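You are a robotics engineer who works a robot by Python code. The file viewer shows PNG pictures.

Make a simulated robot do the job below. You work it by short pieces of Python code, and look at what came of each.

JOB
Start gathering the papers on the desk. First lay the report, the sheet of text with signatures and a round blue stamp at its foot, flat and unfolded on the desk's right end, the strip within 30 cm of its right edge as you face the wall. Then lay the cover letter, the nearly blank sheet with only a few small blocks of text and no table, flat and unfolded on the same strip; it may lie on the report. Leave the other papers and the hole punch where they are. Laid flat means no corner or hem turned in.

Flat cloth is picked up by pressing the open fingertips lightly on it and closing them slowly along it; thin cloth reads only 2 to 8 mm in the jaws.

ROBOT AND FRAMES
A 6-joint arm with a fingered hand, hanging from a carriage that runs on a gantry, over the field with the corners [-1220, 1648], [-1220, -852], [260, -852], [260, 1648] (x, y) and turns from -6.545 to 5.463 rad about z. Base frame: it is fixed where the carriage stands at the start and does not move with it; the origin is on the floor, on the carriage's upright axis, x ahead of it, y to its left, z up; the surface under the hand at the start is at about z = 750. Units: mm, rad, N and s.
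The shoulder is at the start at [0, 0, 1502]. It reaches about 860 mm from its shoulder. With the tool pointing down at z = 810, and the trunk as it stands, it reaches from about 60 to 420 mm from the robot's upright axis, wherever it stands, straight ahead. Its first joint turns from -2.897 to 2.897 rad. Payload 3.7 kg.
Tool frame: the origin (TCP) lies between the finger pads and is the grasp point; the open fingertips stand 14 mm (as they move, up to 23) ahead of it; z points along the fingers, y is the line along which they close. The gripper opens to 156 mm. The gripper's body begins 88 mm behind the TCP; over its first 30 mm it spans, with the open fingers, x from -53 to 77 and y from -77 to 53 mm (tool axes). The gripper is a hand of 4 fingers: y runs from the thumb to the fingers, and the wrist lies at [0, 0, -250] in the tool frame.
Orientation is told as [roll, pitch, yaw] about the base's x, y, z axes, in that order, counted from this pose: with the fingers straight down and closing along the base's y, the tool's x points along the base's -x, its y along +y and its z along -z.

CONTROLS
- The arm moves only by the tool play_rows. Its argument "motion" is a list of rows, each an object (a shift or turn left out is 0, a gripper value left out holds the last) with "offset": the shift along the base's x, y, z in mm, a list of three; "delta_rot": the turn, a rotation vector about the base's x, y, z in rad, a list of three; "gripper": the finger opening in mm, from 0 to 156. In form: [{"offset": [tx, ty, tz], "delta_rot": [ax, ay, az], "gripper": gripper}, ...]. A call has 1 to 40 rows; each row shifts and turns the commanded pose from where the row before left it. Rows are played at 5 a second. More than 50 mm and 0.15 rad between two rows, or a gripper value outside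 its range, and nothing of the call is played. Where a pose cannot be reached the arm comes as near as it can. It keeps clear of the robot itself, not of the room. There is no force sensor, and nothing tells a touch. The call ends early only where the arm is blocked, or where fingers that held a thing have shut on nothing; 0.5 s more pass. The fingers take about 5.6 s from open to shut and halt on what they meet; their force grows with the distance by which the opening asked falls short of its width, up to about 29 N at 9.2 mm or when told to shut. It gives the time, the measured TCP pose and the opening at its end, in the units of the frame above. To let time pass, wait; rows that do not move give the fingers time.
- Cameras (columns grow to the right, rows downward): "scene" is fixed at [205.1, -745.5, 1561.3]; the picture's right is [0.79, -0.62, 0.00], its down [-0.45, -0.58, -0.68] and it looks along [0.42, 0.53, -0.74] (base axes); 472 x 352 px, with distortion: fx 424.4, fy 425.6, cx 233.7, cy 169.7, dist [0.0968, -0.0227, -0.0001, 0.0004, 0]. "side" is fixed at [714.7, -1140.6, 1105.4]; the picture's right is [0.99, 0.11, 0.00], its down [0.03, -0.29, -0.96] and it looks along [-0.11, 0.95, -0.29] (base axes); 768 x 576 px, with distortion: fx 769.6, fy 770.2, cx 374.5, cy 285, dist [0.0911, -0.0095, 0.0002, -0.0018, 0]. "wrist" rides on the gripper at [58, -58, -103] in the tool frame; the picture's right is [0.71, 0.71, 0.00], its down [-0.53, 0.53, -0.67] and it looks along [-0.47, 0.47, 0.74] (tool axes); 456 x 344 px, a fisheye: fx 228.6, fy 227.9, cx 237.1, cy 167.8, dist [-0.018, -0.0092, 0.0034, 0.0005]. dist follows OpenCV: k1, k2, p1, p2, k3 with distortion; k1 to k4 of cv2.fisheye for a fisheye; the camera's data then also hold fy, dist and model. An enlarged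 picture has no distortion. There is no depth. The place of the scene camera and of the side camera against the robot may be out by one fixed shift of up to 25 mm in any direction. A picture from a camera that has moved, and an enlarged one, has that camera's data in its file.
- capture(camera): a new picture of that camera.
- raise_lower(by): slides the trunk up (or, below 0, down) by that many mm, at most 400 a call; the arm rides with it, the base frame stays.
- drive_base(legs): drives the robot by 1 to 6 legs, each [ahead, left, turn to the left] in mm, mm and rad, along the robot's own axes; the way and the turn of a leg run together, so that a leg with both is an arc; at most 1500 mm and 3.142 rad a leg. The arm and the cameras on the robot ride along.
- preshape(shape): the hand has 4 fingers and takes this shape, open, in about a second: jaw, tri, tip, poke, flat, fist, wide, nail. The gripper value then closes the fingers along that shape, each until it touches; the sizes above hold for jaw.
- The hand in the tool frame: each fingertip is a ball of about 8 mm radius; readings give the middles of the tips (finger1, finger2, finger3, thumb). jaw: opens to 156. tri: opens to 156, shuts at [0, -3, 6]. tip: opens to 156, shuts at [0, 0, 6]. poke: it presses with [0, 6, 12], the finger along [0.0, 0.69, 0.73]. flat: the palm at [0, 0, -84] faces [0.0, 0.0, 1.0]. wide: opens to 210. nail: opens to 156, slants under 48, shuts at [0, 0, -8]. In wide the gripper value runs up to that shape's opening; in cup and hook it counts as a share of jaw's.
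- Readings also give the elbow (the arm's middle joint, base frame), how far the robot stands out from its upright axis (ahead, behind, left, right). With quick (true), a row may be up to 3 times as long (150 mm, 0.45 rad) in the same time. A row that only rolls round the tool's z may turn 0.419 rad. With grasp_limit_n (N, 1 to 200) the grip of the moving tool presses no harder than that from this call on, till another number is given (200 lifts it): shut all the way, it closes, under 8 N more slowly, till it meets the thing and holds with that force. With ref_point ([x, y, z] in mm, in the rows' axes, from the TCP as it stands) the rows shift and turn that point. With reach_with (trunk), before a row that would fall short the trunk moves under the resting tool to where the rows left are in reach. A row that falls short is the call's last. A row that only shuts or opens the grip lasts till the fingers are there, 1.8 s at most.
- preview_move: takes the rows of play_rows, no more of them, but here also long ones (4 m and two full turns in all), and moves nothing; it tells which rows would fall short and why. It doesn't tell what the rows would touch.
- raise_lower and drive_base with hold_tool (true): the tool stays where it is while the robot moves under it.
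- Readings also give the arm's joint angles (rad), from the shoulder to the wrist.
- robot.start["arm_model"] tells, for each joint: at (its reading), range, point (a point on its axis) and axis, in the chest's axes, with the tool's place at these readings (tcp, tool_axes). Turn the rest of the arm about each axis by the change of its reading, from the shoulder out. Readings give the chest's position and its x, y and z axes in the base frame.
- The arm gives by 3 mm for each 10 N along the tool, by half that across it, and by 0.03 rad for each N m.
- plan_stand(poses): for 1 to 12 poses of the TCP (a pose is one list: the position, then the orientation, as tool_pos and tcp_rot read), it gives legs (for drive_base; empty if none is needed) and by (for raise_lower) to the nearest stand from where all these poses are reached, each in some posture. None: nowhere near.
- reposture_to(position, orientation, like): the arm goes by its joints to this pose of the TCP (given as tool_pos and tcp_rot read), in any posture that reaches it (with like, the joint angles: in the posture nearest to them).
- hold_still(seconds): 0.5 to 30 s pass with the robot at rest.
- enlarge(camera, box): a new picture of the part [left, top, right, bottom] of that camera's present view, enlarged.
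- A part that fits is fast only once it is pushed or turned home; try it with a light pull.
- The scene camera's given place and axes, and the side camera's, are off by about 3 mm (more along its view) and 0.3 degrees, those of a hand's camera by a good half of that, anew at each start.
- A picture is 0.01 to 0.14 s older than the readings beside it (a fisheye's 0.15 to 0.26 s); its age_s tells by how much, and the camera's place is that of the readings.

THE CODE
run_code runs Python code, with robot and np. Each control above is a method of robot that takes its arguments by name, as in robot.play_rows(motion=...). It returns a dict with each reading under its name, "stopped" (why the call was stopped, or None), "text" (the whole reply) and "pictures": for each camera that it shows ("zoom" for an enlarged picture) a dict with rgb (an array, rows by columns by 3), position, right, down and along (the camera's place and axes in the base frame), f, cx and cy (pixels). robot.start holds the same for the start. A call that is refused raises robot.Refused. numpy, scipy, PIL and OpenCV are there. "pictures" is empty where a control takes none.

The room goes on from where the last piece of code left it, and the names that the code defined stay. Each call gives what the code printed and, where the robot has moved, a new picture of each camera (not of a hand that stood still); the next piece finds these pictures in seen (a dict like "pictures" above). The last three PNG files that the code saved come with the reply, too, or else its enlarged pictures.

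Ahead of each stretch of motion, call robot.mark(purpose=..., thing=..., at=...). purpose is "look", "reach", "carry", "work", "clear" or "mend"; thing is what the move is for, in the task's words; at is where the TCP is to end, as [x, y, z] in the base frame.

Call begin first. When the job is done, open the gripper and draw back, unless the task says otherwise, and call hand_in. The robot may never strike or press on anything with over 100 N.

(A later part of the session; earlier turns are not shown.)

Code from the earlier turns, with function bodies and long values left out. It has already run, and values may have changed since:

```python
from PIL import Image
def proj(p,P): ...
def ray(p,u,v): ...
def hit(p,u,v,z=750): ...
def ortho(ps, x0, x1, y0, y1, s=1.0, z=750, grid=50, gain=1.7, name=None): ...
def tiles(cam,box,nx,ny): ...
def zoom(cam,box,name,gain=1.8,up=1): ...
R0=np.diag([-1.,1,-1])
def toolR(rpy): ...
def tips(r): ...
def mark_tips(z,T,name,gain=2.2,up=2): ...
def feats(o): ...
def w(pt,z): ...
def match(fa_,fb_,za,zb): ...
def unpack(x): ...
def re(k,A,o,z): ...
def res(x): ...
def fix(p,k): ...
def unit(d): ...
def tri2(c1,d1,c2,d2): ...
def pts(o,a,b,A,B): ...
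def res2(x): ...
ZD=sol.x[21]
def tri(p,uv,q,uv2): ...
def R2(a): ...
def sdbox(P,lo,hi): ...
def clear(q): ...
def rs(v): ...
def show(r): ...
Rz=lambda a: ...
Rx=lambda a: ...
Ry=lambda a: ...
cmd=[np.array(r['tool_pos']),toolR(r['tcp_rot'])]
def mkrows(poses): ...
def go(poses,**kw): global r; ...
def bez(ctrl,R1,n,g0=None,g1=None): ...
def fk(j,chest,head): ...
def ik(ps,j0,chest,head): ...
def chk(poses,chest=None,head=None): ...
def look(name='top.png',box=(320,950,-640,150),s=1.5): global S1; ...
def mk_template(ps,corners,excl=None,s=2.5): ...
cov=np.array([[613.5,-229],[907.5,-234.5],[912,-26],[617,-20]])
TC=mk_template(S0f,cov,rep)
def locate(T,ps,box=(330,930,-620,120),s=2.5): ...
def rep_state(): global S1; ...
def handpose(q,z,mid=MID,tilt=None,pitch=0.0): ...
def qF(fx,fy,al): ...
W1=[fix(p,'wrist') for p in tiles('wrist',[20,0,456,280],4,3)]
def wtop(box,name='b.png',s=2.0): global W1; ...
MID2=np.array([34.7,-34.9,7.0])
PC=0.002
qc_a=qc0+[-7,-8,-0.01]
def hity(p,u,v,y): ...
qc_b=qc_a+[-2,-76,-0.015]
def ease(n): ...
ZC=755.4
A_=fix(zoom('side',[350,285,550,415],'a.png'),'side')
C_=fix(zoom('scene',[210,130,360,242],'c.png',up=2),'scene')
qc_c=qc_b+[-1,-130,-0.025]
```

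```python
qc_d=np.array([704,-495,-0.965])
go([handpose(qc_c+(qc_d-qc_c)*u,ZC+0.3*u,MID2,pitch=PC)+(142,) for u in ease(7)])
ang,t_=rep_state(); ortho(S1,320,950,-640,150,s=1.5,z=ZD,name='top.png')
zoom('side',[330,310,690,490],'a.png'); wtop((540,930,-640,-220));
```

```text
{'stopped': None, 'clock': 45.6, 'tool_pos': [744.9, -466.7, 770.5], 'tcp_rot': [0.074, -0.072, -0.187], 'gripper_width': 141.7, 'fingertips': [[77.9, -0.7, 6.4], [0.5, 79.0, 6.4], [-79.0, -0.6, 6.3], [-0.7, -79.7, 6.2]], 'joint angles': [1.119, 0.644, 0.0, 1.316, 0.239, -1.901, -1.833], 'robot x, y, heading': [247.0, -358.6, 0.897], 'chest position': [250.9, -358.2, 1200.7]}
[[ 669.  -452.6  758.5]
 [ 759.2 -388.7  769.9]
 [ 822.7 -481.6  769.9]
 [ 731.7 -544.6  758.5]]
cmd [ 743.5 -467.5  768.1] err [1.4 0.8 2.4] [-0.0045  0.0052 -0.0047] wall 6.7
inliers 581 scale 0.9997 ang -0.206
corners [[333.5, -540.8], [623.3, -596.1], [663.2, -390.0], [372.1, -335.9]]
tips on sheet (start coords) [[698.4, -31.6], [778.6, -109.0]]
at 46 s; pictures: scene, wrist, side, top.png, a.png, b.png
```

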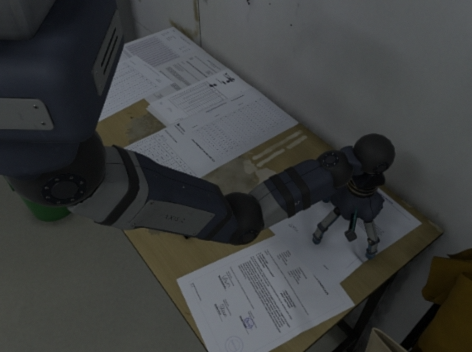

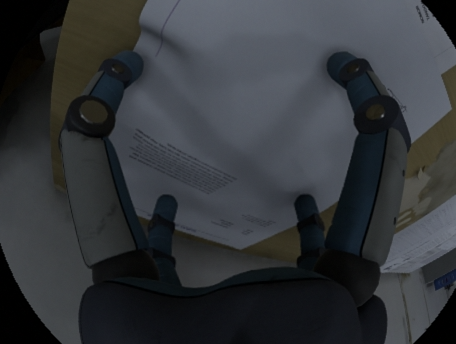

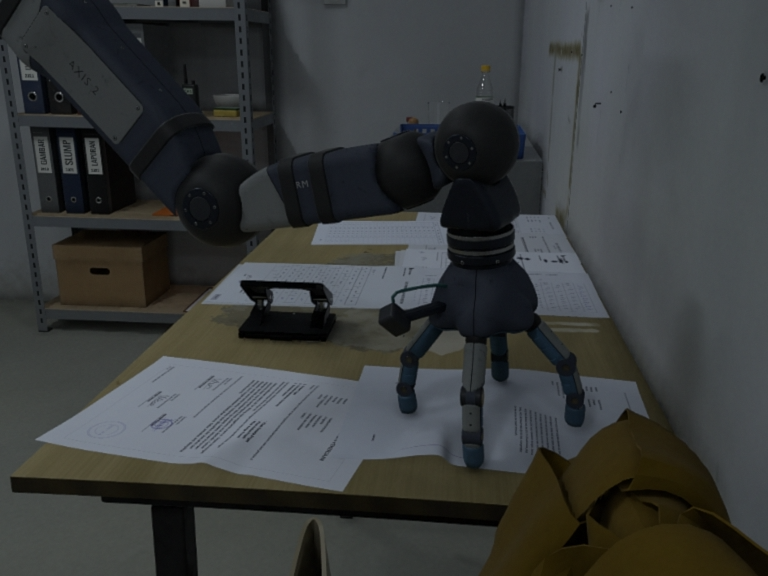

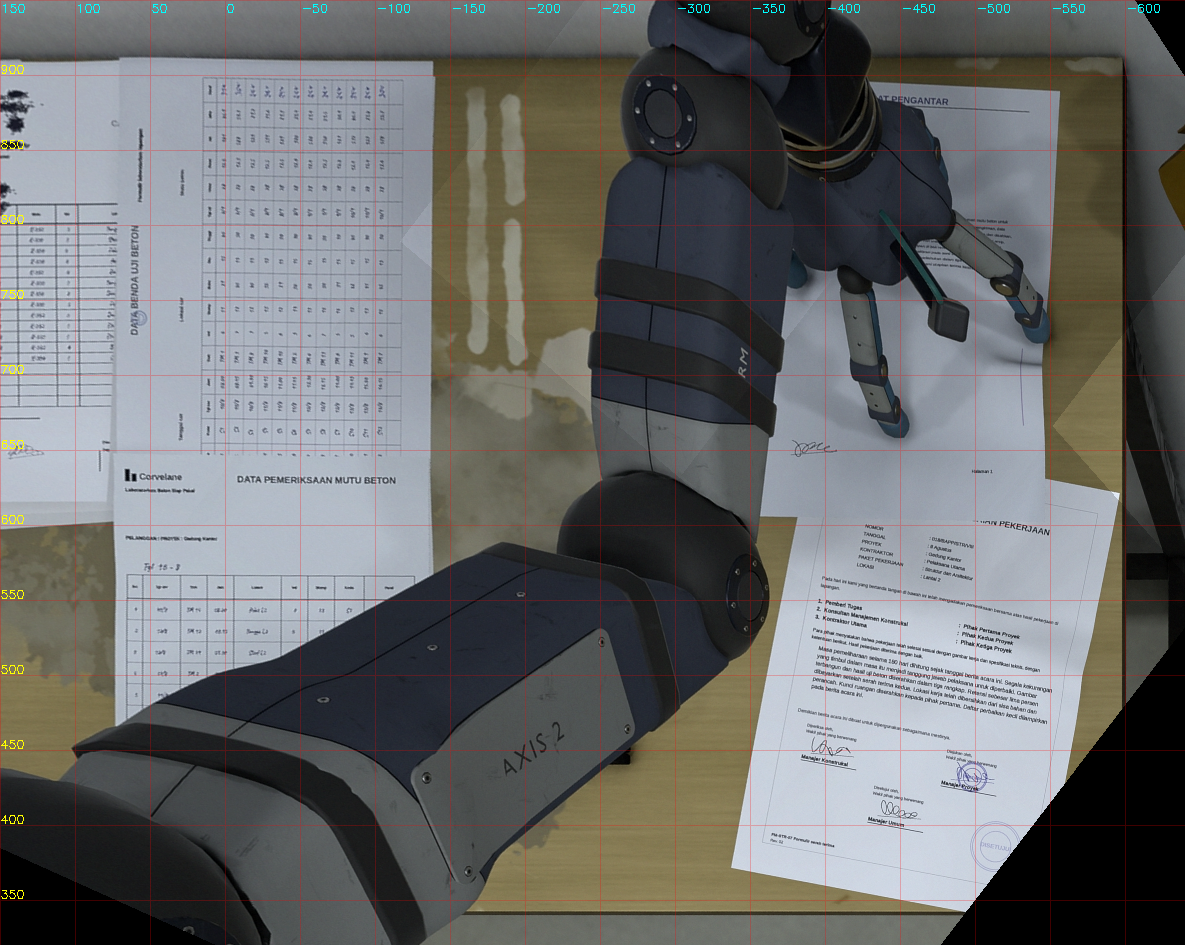

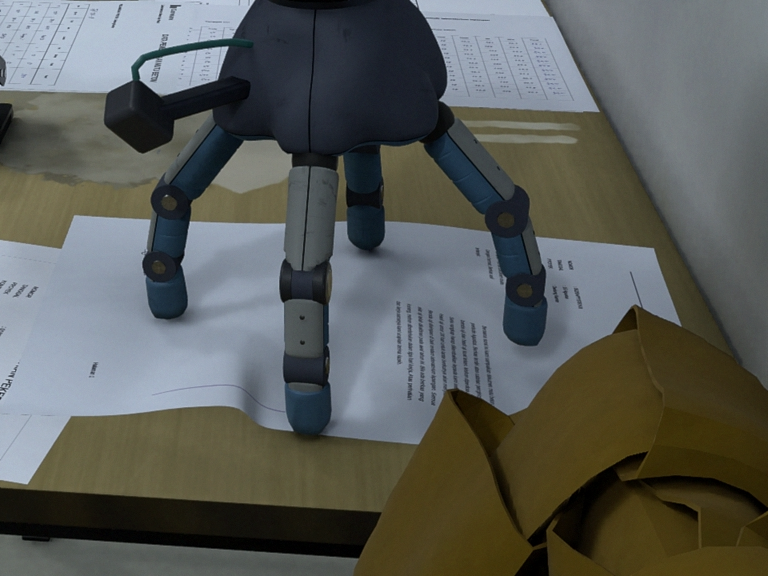

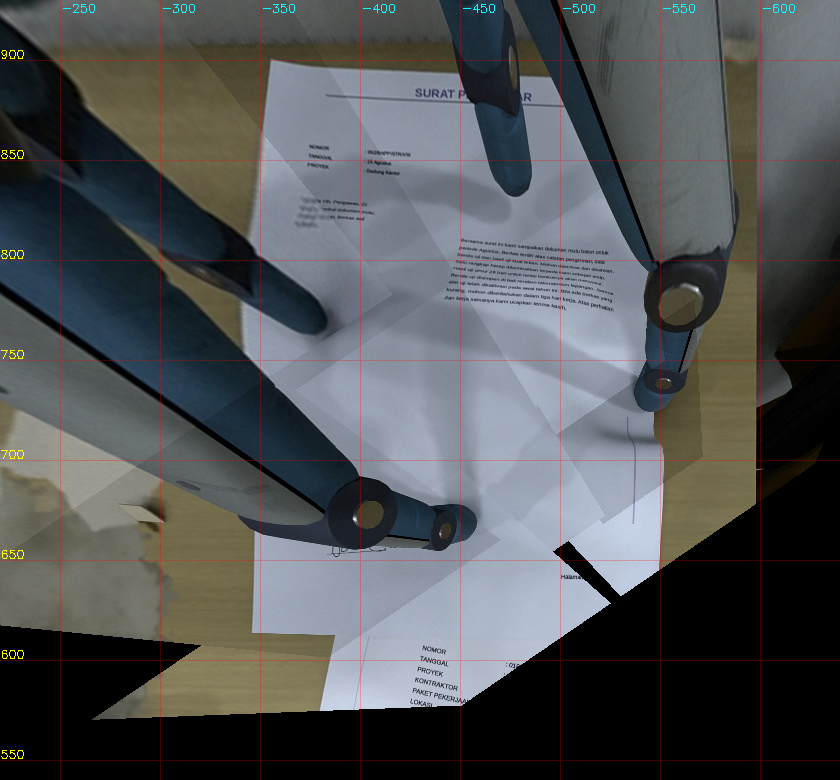

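```python
robot.mark(purpose='clear',thing='the cover letter',at=[744,-467,848])
r=robot.raise_lower(by=80); show(r); cmd[0]=cmd[0]+[0,0,80]; print(cmd[0])
ang,t_=rep_state(); ortho(S1,320,950,-640,150,s=1.5,z=ZD,name='top.png')
A_=fix(zoom('side',[330,340,570,500],'a.png'),'side'); wtop((400,930,-640,-220));
```

```text
{'stopped': None, 'clock': 47.1, 'tool_pos': [744.4, -467.9, 846.9], 'tcp_rot': [0.081, -0.075, -0.186], 'gripper_width': 141.0, 'fingertips': [[79.7, -0.2, 7.1], [0.5, 79.0, 6.4], [-79.0, -0.6, 6.3], [-0.5, -78.2, 6.7]], 'joint angles': [1.121, 0.639, 0.0, 1.319, 0.267, -1.897, -1.862], 'robot x, y, heading': [247.0, -358.6, 0.897], 'chest position': [250.8, -358.2, 1280.8]}
[[ 666.9 -452.9  833.9]
 [ 758.6 -389.9  846.9]
 [ 822.3 -482.6  846.5]
 [ 731.5 -544.2  834. ]]
[ 743.51416468 -467.4873641   848.06064948]
inliers 592 scale 0.9997 ang -0.202
corners [[333.5, -541.1], [623.5, -595.3], [662.6, -389.0], [371.4, -336.0]]
tips on sheet (start coords) [[697.0, -33.3], [778.6, -109.8]]
at 47 s; pictures: scene, wrist, side, top.png, a.png, b.png
```

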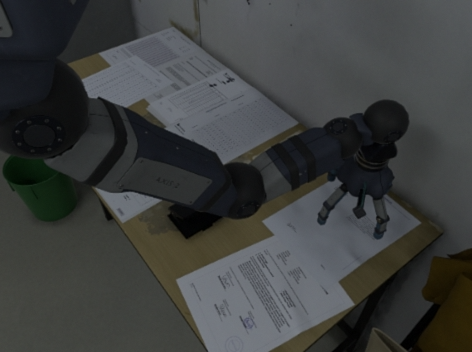

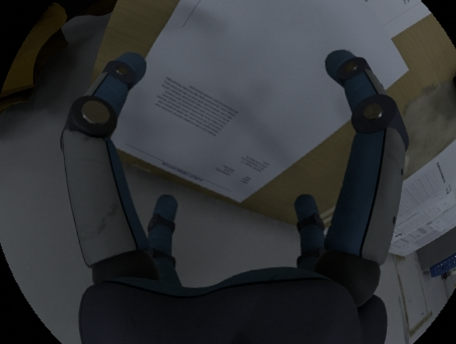

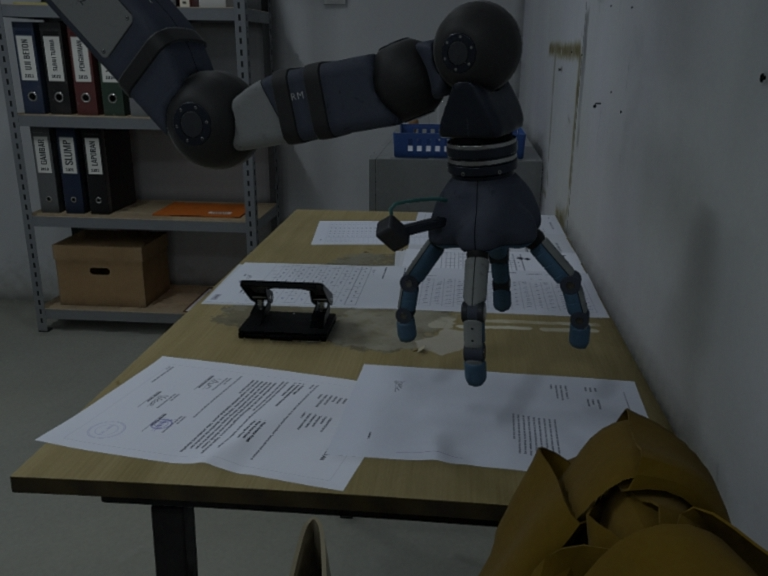

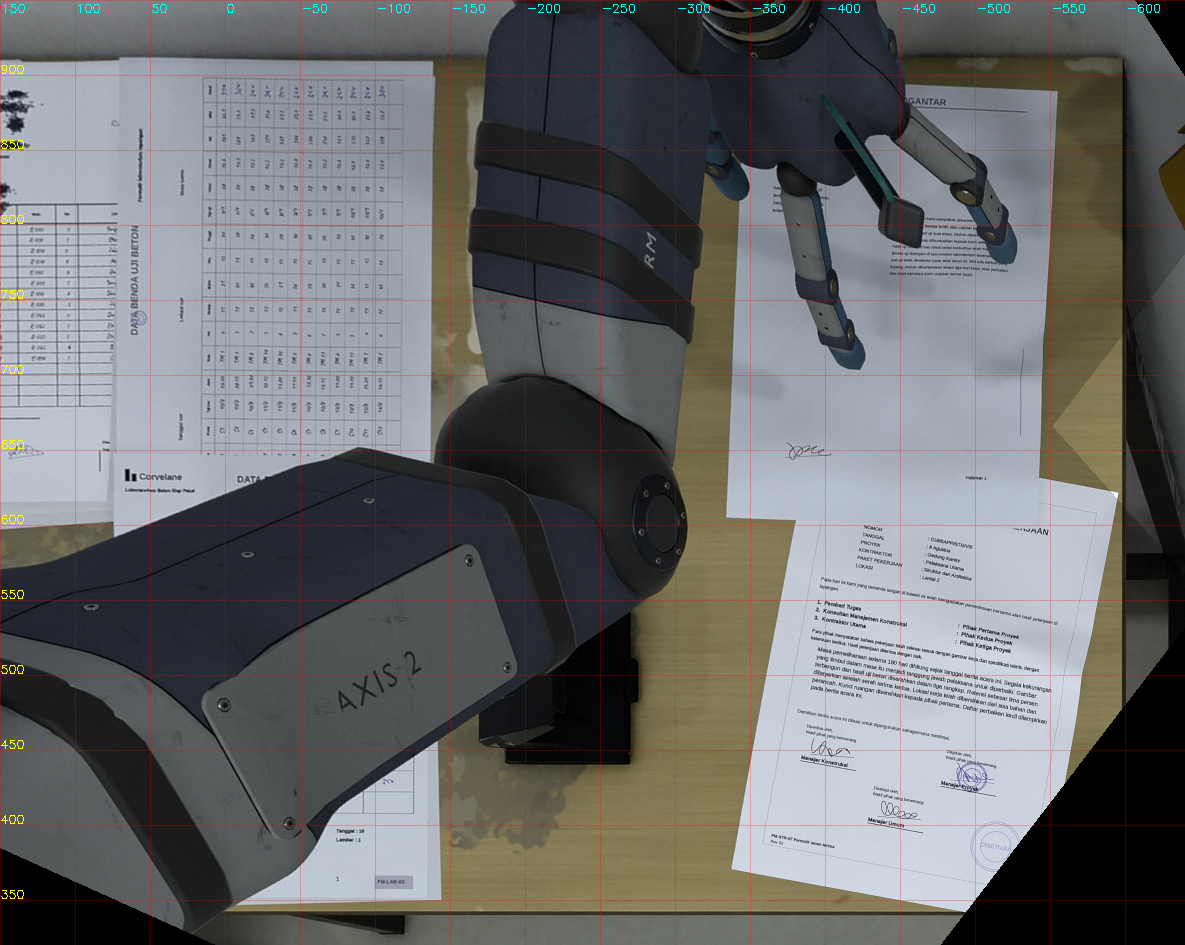

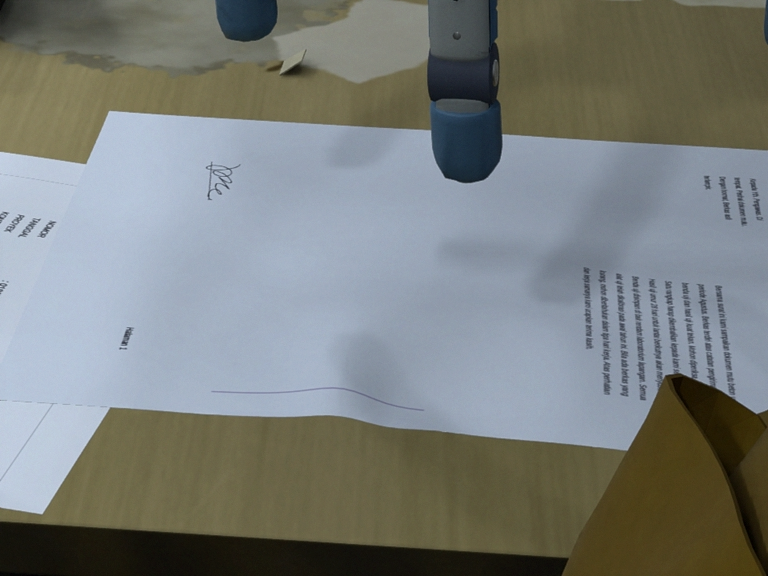

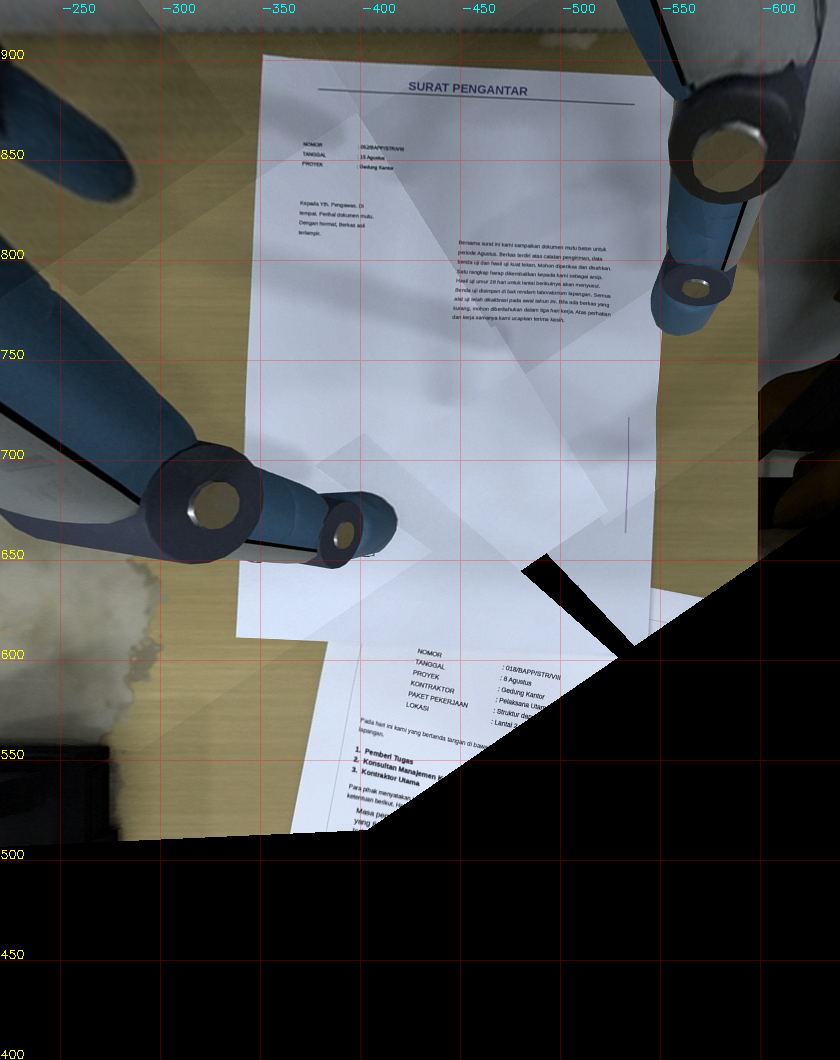

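```python
def pairpose(q,z,side,p=0.075):
    # side -1: the two tips nearer the robot; +1: the two nearer the wall
    R=Rz(q[2])@Ry(side*p)@Rz(np.pi/4)@R0
    return np.array([q[0],q[1],z])-R@np.array([-43.*side,-43.*side,6]),R
qm0=np.array([551.8,-475.5,-0.185]); qm1=np.array([562,-453,-0.025])
pM,RM=pairpose(qm0,763,-1)
ap=bez([[670,-482,835],[pM[0]+2,pM[1],792],pM],RM,11,142,156)
dn=[pairpose(qm0,z,-1) for z in (759,756,755)]
sl=[pairpose(qm0+(qm1-qm0)*u,755,-1) for u in ease(5)]
chk(ap+dn+sl+[pairpose([705,-445,-.04],755,1)]); print(robot.preview_move(motion=mkrows(ap+dn+sl))['text'])
angC,tC=locate(TC,W1); print((cov@R2(angC).T+tC).round(1))
```

```text
0 [ 738. -468.  847.] [ 1.12  0.62  0.    1.35  0.24 -1.91 -1.87] 0.0 
1 [ 725. -471.  844.] [ 1.14  0.58  0.    1.42  0.22 -1.94 -1.9 ] 0.0 
2 [ 705. -474.  838.] [ 1.16  0.52  0.    1.5   0.19 -1.96 -1.96] 0.0 
3 [ 683. -478.  830.] [ 1.18  0.45  0.    1.58  0.16 -1.98 -2.05] 0.0 
4 [ 661. -481.  819.] [ 1.2   0.39  0.    1.66  0.13 -1.98 -2.15] 0.0 
5 [ 641. -484.  807.] [ 1.21  0.32  0.    1.71  0.11 -1.97 -2.25] 0.0 
6 [ 627. -485.  795.] [ 1.23  0.27  0.    1.74  0.09 -1.95 -2.35] 0.0 
7 [ 617. -486.  786.] [ 1.24  0.24  0.    1.75  0.07 -1.92 -2.43] 0.0 
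8 [ 613. -486.  779.] [ 1.24  0.22  0.    1.75  0.05 -1.9  -2.5 ] 0.0 
9 [ 611. -487.  775.] [ 1.24  0.21  0.    1.75  0.04 -1.89 -2.54] 0.0 
10 [ 611. -487.  774.] [ 1.24  0.21  0.    1.75  0.04 -1.88 -2.55] 0.0 
11 [ 611. -487.  770.] [ 1.24  0.21  0.    1.74  0.04 -1.87 -2.55] 0.0 
12 [ 611. -487.  767.] [ 1.24  0.2   0.    1.73  0.04 -1.86 -2.55] 0.0 
13 [ 611. -487.  766.] [ 1.24  0.2   0.    1.72  0.04 -1.85 -2.55] 0.0 
14 [ 613. -482.  766.] [ 1.23  0.2   0.    1.72  0.04 -1.85 -2.57] 0.0 
15 [ 615. -475.  766.] [ 1.21  0.2   0.    1.72  0.05 -1.85 -2.59] 0.0 
16 [ 618. -466.  766.] [ 1.18  0.21  0.    1.72  0.05 -1.85 -2.61] 0.0 
17 [ 621. -459.  766.] [ 1.16  0.21  0.    1.72  0.06 -1.85 -2.63] 0.0 
18 [ 622. -455.  766.] [ 1.15  0.21  0.    1.72  0.06 -1.85 -2.64] 0.0 
19 [ 645. -443.  766.] [ 1.11  0.37  0.    1.47 -0.04 -1.92 -2.49] 0.0 
every row is in reach
fingertips at the last pose, as now bent (base frame): [[566.0, -509.0, 754.0], [569.0, -397.0, 755.0], [680.0, -400.0, 763.0], [677.0, -511.0, 762.0]]
inliers 184 scale 0.9725 ang -0.032
[[ 597.8 -543.2]
 [ 891.5 -558.2]
 [ 902.7 -349.9]
 [ 608.  -334.5]]
at 47 s; pictures: scene, wrist, side
```

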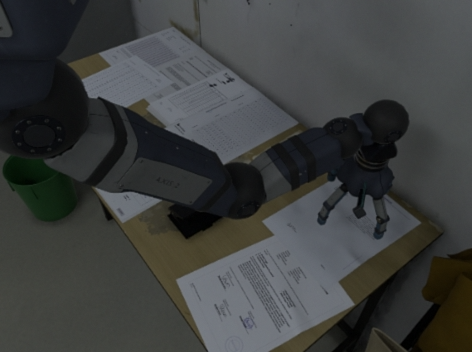

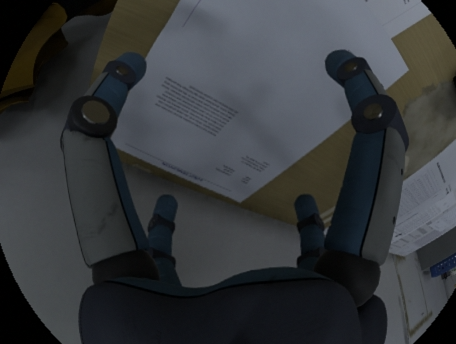

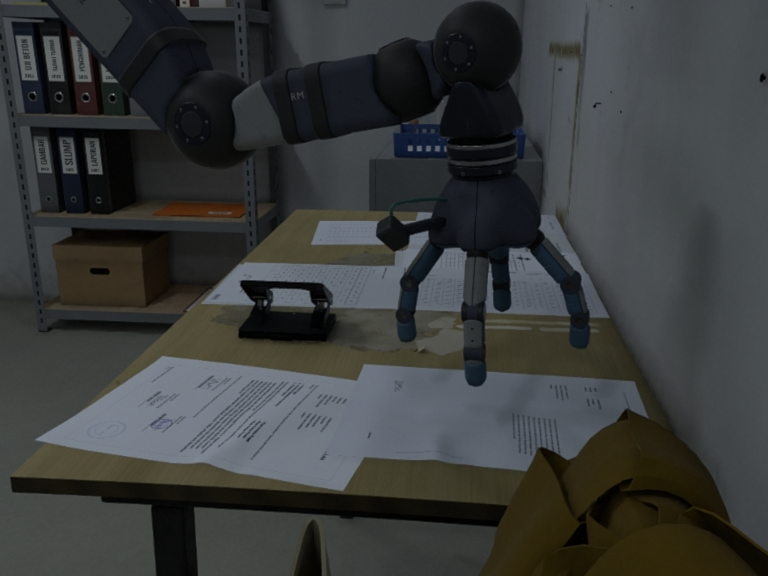

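```python
robot.mark(purpose='mend',thing='the report',at=[622,-455,766])
go(ap+dn+sl)
ang,t_=rep_state(); ortho(S1,320,950,-640,150,s=1.5,z=ZD,name='top.png')
zoom('side',[20,300,700,510],'a.png'); wtop((320,930,-640,-220),s=1.6);
```

```text
{'stopped': None, 'clock': 51.5, 'tool_pos': [623.1, -455.2, 768.3], 'tcp_rot': [-0.044, -0.047, 0.768], 'gripper_width': 154.9, 'fingertips': [[85.8, 0.2, 6.4], [0.6, 86.5, 6.1], [-86.9, -0.2, 7.6], [-0.3, -85.7, 5.8]], 'joint angles': [1.152, 0.222, 0.0, 1.707, 0.058, -1.868, -2.646], 'robot x, y, heading': [246.9, -358.6, 0.897], 'chest position': [250.9, -358.5, 1280.9]}
[[ 561.7 -514.6  757.9]
 [ 563.2 -393.3  758.4]
 [ 686.2 -395.   764.8]
 [ 683.  -516.7  766.3]]
cmd [ 622.2 -454.5  765.5] err [ 0.9 -0.7  2.8] [0.0024 0.0106 0.0066] wall 12.0
inliers 542 scale 1.0001 ang -0.038
corners [[355.7, -554.4], [650.7, -560.7], [655.7, -350.8], [359.7, -345.9]]
tips on sheet (start coords) [[592.4, -138.8], [713.7, -136.3]]
at 51 s; pictures: scene, wrist, side, top.png, a.png, b.png
```

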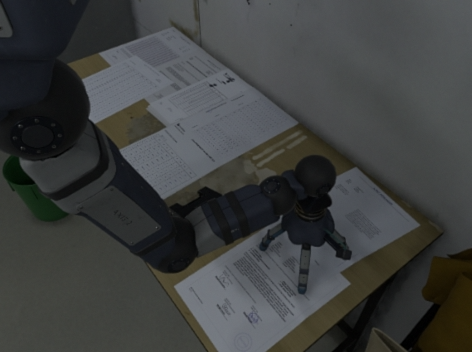

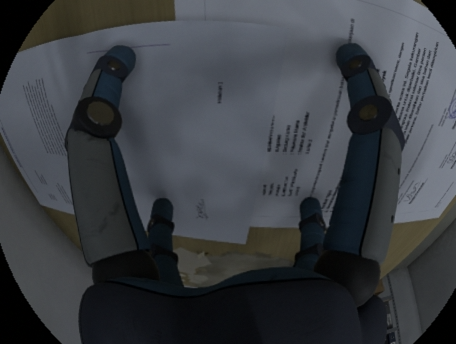

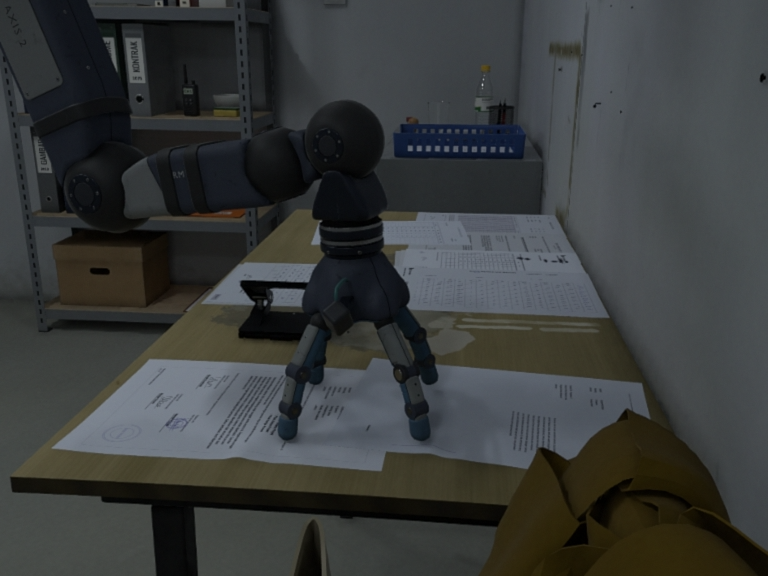

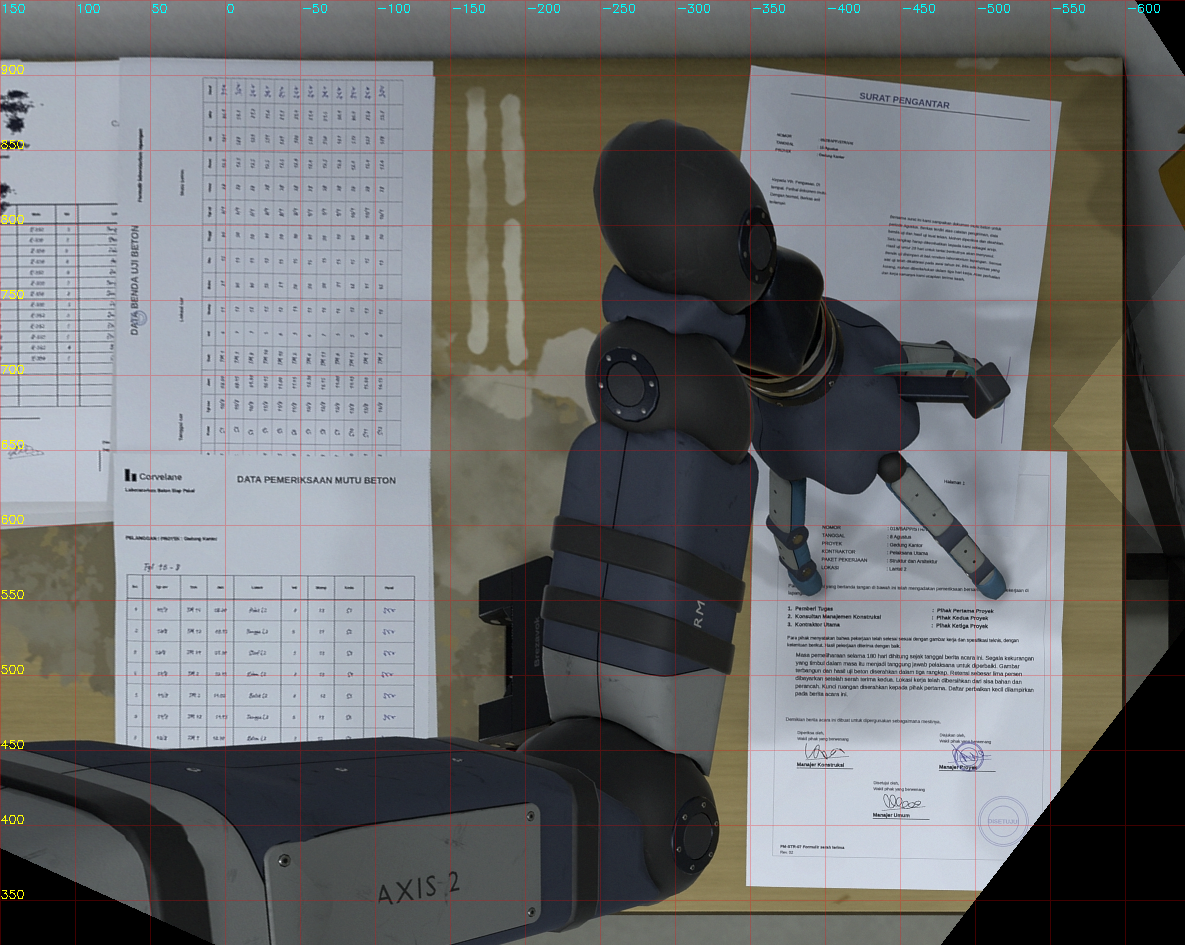

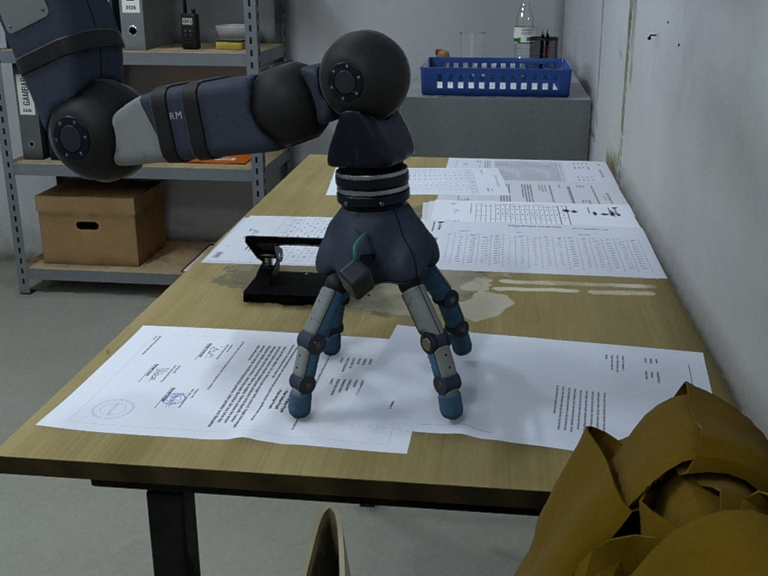

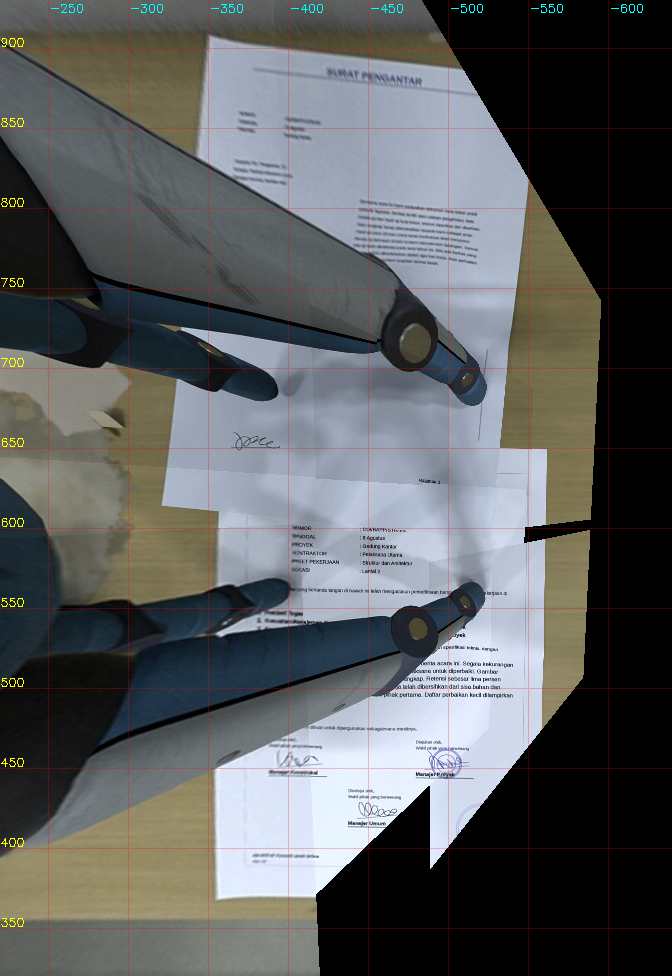

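```python
ql0=np.array([709,-441,-0.09]); ql1=np.array([713.8,-452,-0.007])
pL,RL=pairpose(ql0,761,1)
rk=bez([cmd[0]+[0,0,16],pL+[0,0,8],pL],RL,7)
ps=rk+[pairpose(ql0,z,1) for z in (757,755.2)]+[pairpose(ql0+(ql1-ql0)*u,755.2,1) for u in ease(4)]
print(robot.preview_move(motion=mkrows(ps))['text'])
robot.mark(purpose='mend',thing='the cover letter',at=[float(v) for v in ps[-1][0].round()])
go(ps)
ang,t_=rep_state(); ortho(S1,320,950,-640,150,s=1.5,z=ZD,name='top.png')
wtop((320,930,-640,-220),s=1.6);
```

```text
every row is in reach
fingertips at the last pose, as now bent (base frame): [[592.0, -512.0, 764.0], [593.0, -391.0, 764.0], [715.0, -391.0, 754.0], [714.0, -513.0, 755.0]]
{'stopped': None, 'clock': 54.6, 'tool_pos': [654.8, -452.7, 766.8], 'tcp_rot': [0.047, 0.049, 0.779], 'gripper_width': 154.9, 'fingertips': [[85.8, 0.2, 6.4], [0.1, 85.3, 6.1], [-87.2, -0.8, 5.2], [-0.3, -85.7, 5.8]], 'joint angles': [1.124, 0.407, 0.0, 1.424, -0.061, -1.895, -2.517], 'robot x, y, heading': [247.0, -358.6, 0.897], 'chest position': [251.1, -358.0, 1280.8]}
[[ 593.2 -512.8  764.6]
 [ 594.6 -392.   764.7]
 [ 717.  -392.1  757.3]
 [ 714.6 -513.6  757. ]]
cmd [ 653.6 -451.6  765.7] err [ 1.2 -1.1  1.1] [-0.0015 -0.0071 -0.0005] wall 11.8
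inliers 545 scale 1.0007 ang -0.045
corners [[357.0, -551.6], [652.0, -559.8], [658.3, -349.9], [362.3, -343.2]]
tips on sheet (start coords) [[622.3, -137.2], [743.5, -132.5]]
at 55 s; pictures: scene, wrist, side, top.png, b.png
```

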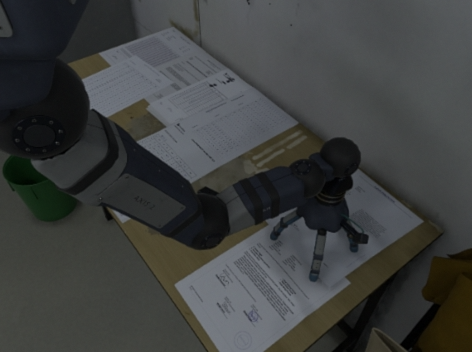

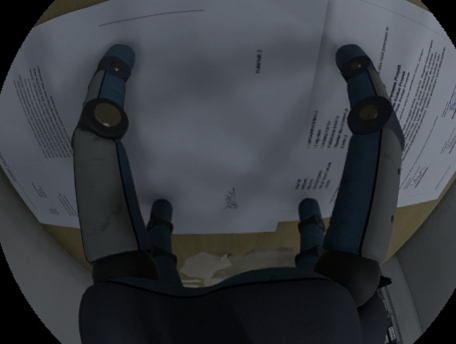

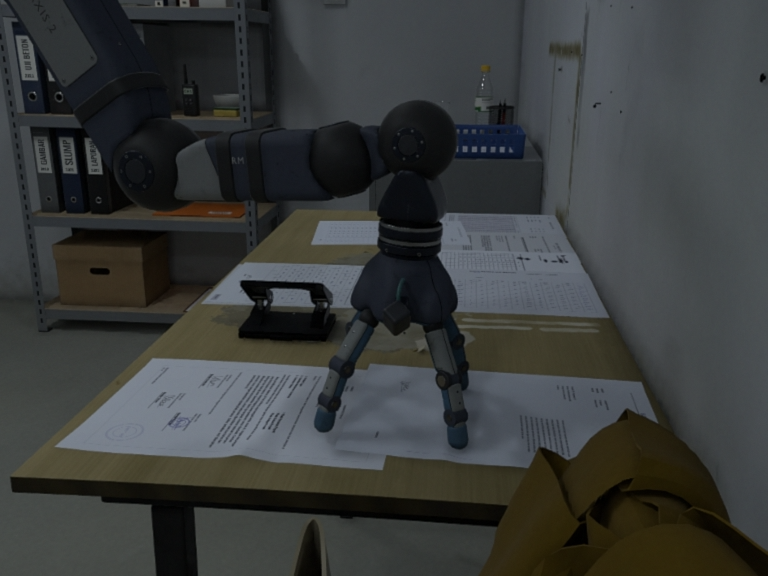

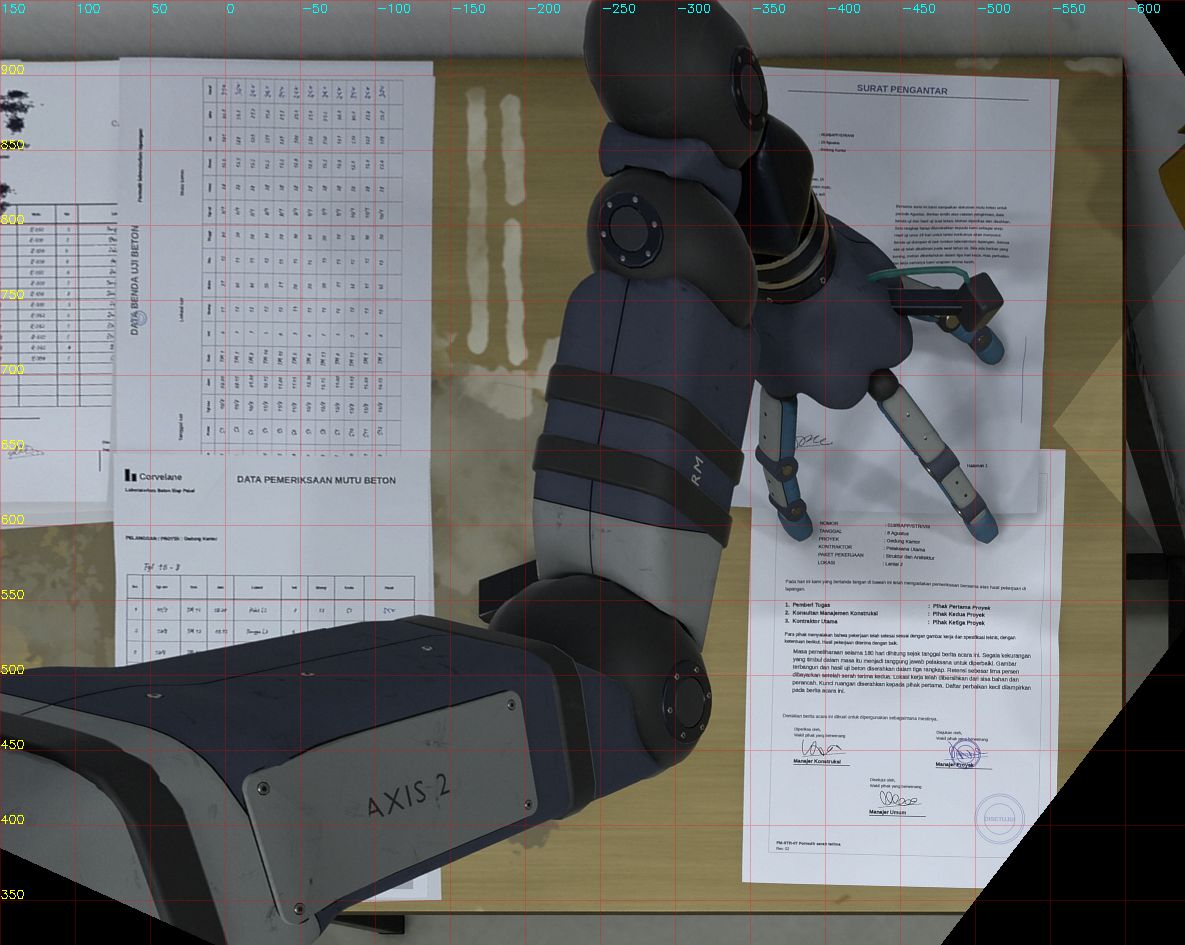

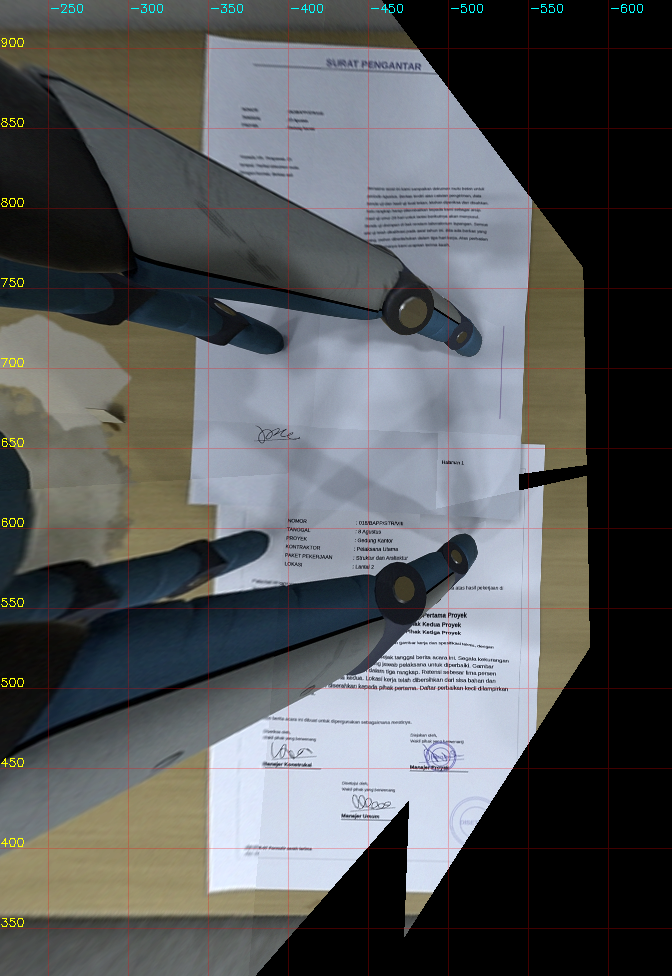

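```python
robot.mark(purpose='clear',thing='the cover letter',at=[654,-452,986])
r=robot.raise_lower(by=220); show(r)
ang,t_=rep_state()
angC,tC=locate(TC,S1); print('letter',(cov@R2(angC).T+tC).round(1).tolist())
SF=[fix(p,'scene') for p in tiles('scene',[0,0,472,352],4,4)]
ortho(SF,250,1000,-750,600,s=1.0,z=ZD,name='top.png')
zoom('side',[20,300,440,510],'a.png'); zoom('side',[320,310,700,500],'b.png');
```

```text
{'stopped': None, 'clock': 58.2, 'tool_pos': [654.2, -452.0, 984.4], 'tcp_rot': [0.054, 0.053, 0.78], 'gripper_width': 153.9, 'fingertips': [[85.8, 0.2, 6.4], [0.1, 85.3, 6.1], [-84.8, -0.2, 6.4], [-0.5, -85.0, 5.4]], 'joint angles': [1.124, 0.408, 0.0, 1.41, -0.049, -1.892, -2.529], 'robot x, y, heading': [247.0, -358.6, 0.897], 'chest position': [250.4, -357.8, 1501.1]}
[[ 592.7 -512.1  982.6]
 [ 593.9 -391.3  982.9]
 [ 714.1 -392.6  973.5]
 [ 713.7 -512.2  974.4]]
inliers 594 scale 1.0005 ang -0.044
corners [[357.1, -551.6], [652.0, -559.7], [658.3, -349.8], [362.3, -343.2]]
tips on sheet (start coords) [[621.6, -136.6], [742.5, -131.3]]
inliers 172 scale 0.9776 ang -0.023
letter [[603.8, -543.0], [897.6, -555.2], [906.8, -346.9], [612.0, -334.1]]
at 58 s; pictures: scene, wrist, side, top.png, a.png, b.png
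```

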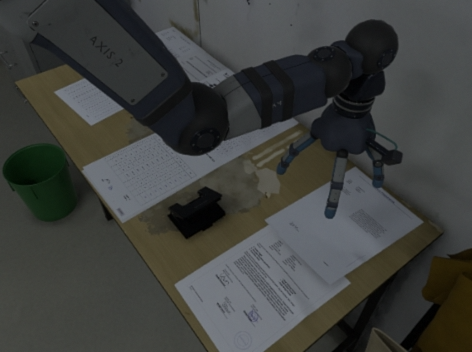

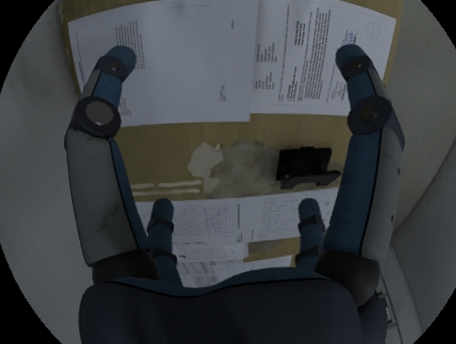

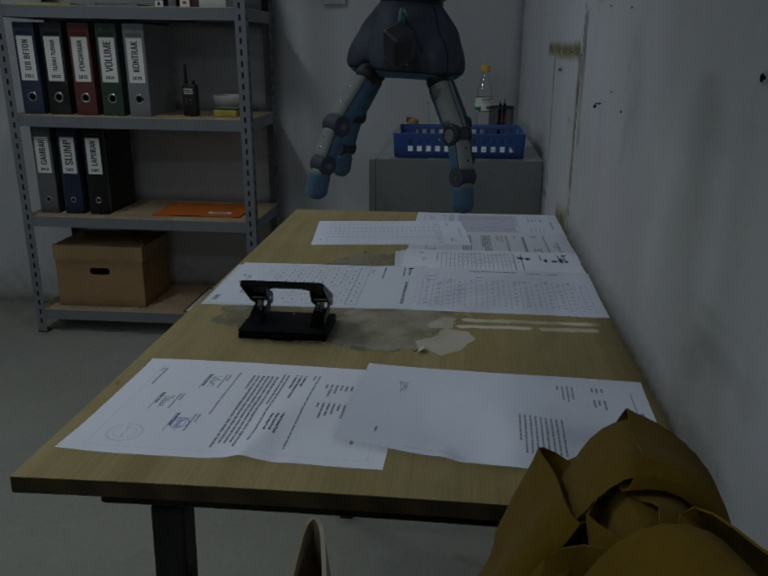

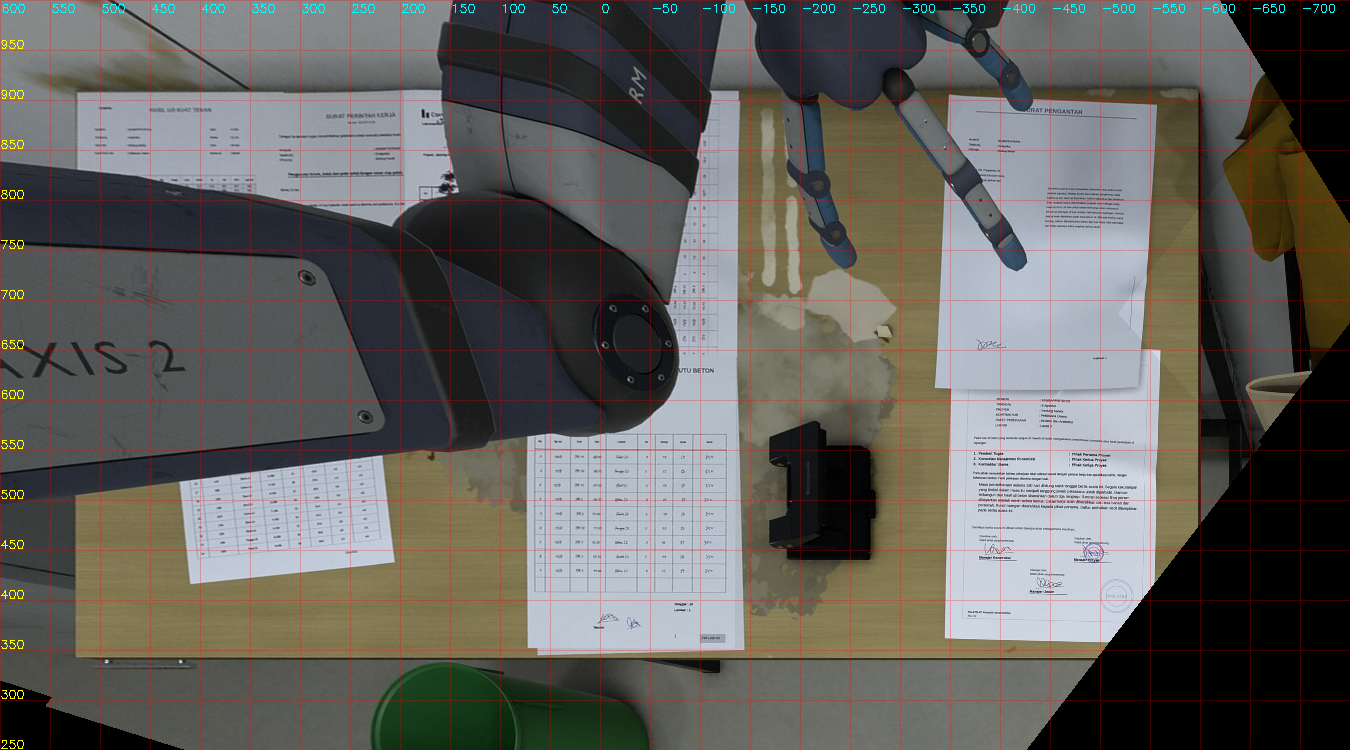

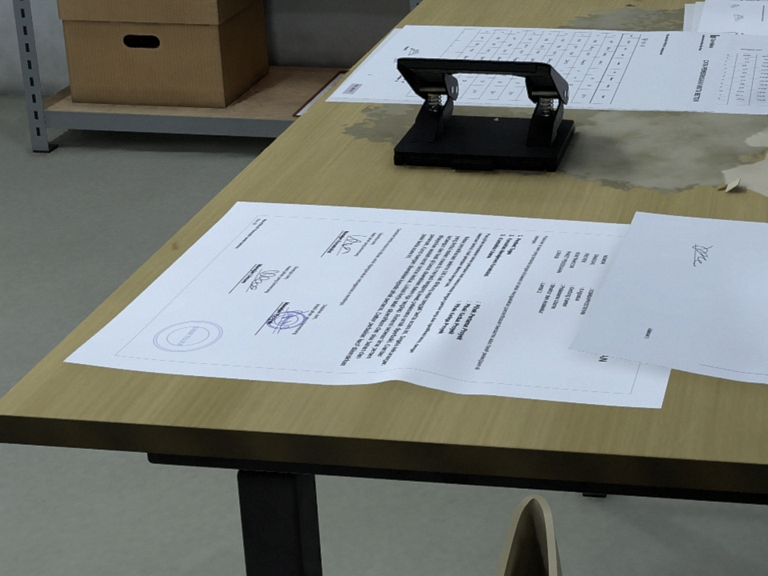

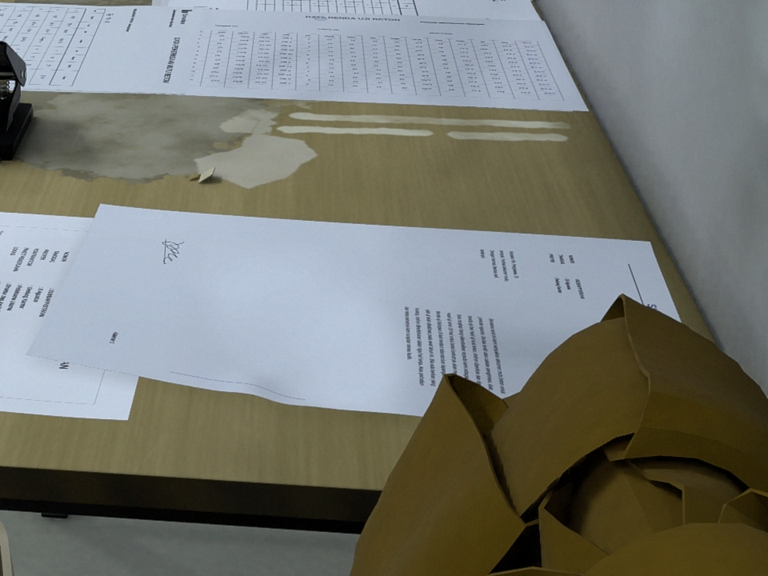

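```python
A_=fix(zoom('side',[315,355,475,475],'a.png',up=1.5,gain=1.6),'side'); C_=fix(zoom('scene',[255,205,375,295],'c.png',up=2,gain=1.6),'scene')
def heights(box,name,s=2.2):
    Sx=[fix(p,'scene') for p in tiles('scene',[165,160,435,352],4,3)]
    Dx=[fix(p,'side') for p in tiles('side',[40,345,670,485],5,2)]
    a_=ortho(Sx,*box,s=s,z=ZD,grid=0,gain=1.5); b_=ortho(Dx,*box,s=s,z=ZD,grid=0,gain=1.5)
    Image.fromarray(np.hstack([a_,b_])).save(name)
heights((480,800,-580,-320),'b.png')
```

```text
at 58 s; pictures: a.png, c.png, b.png
```

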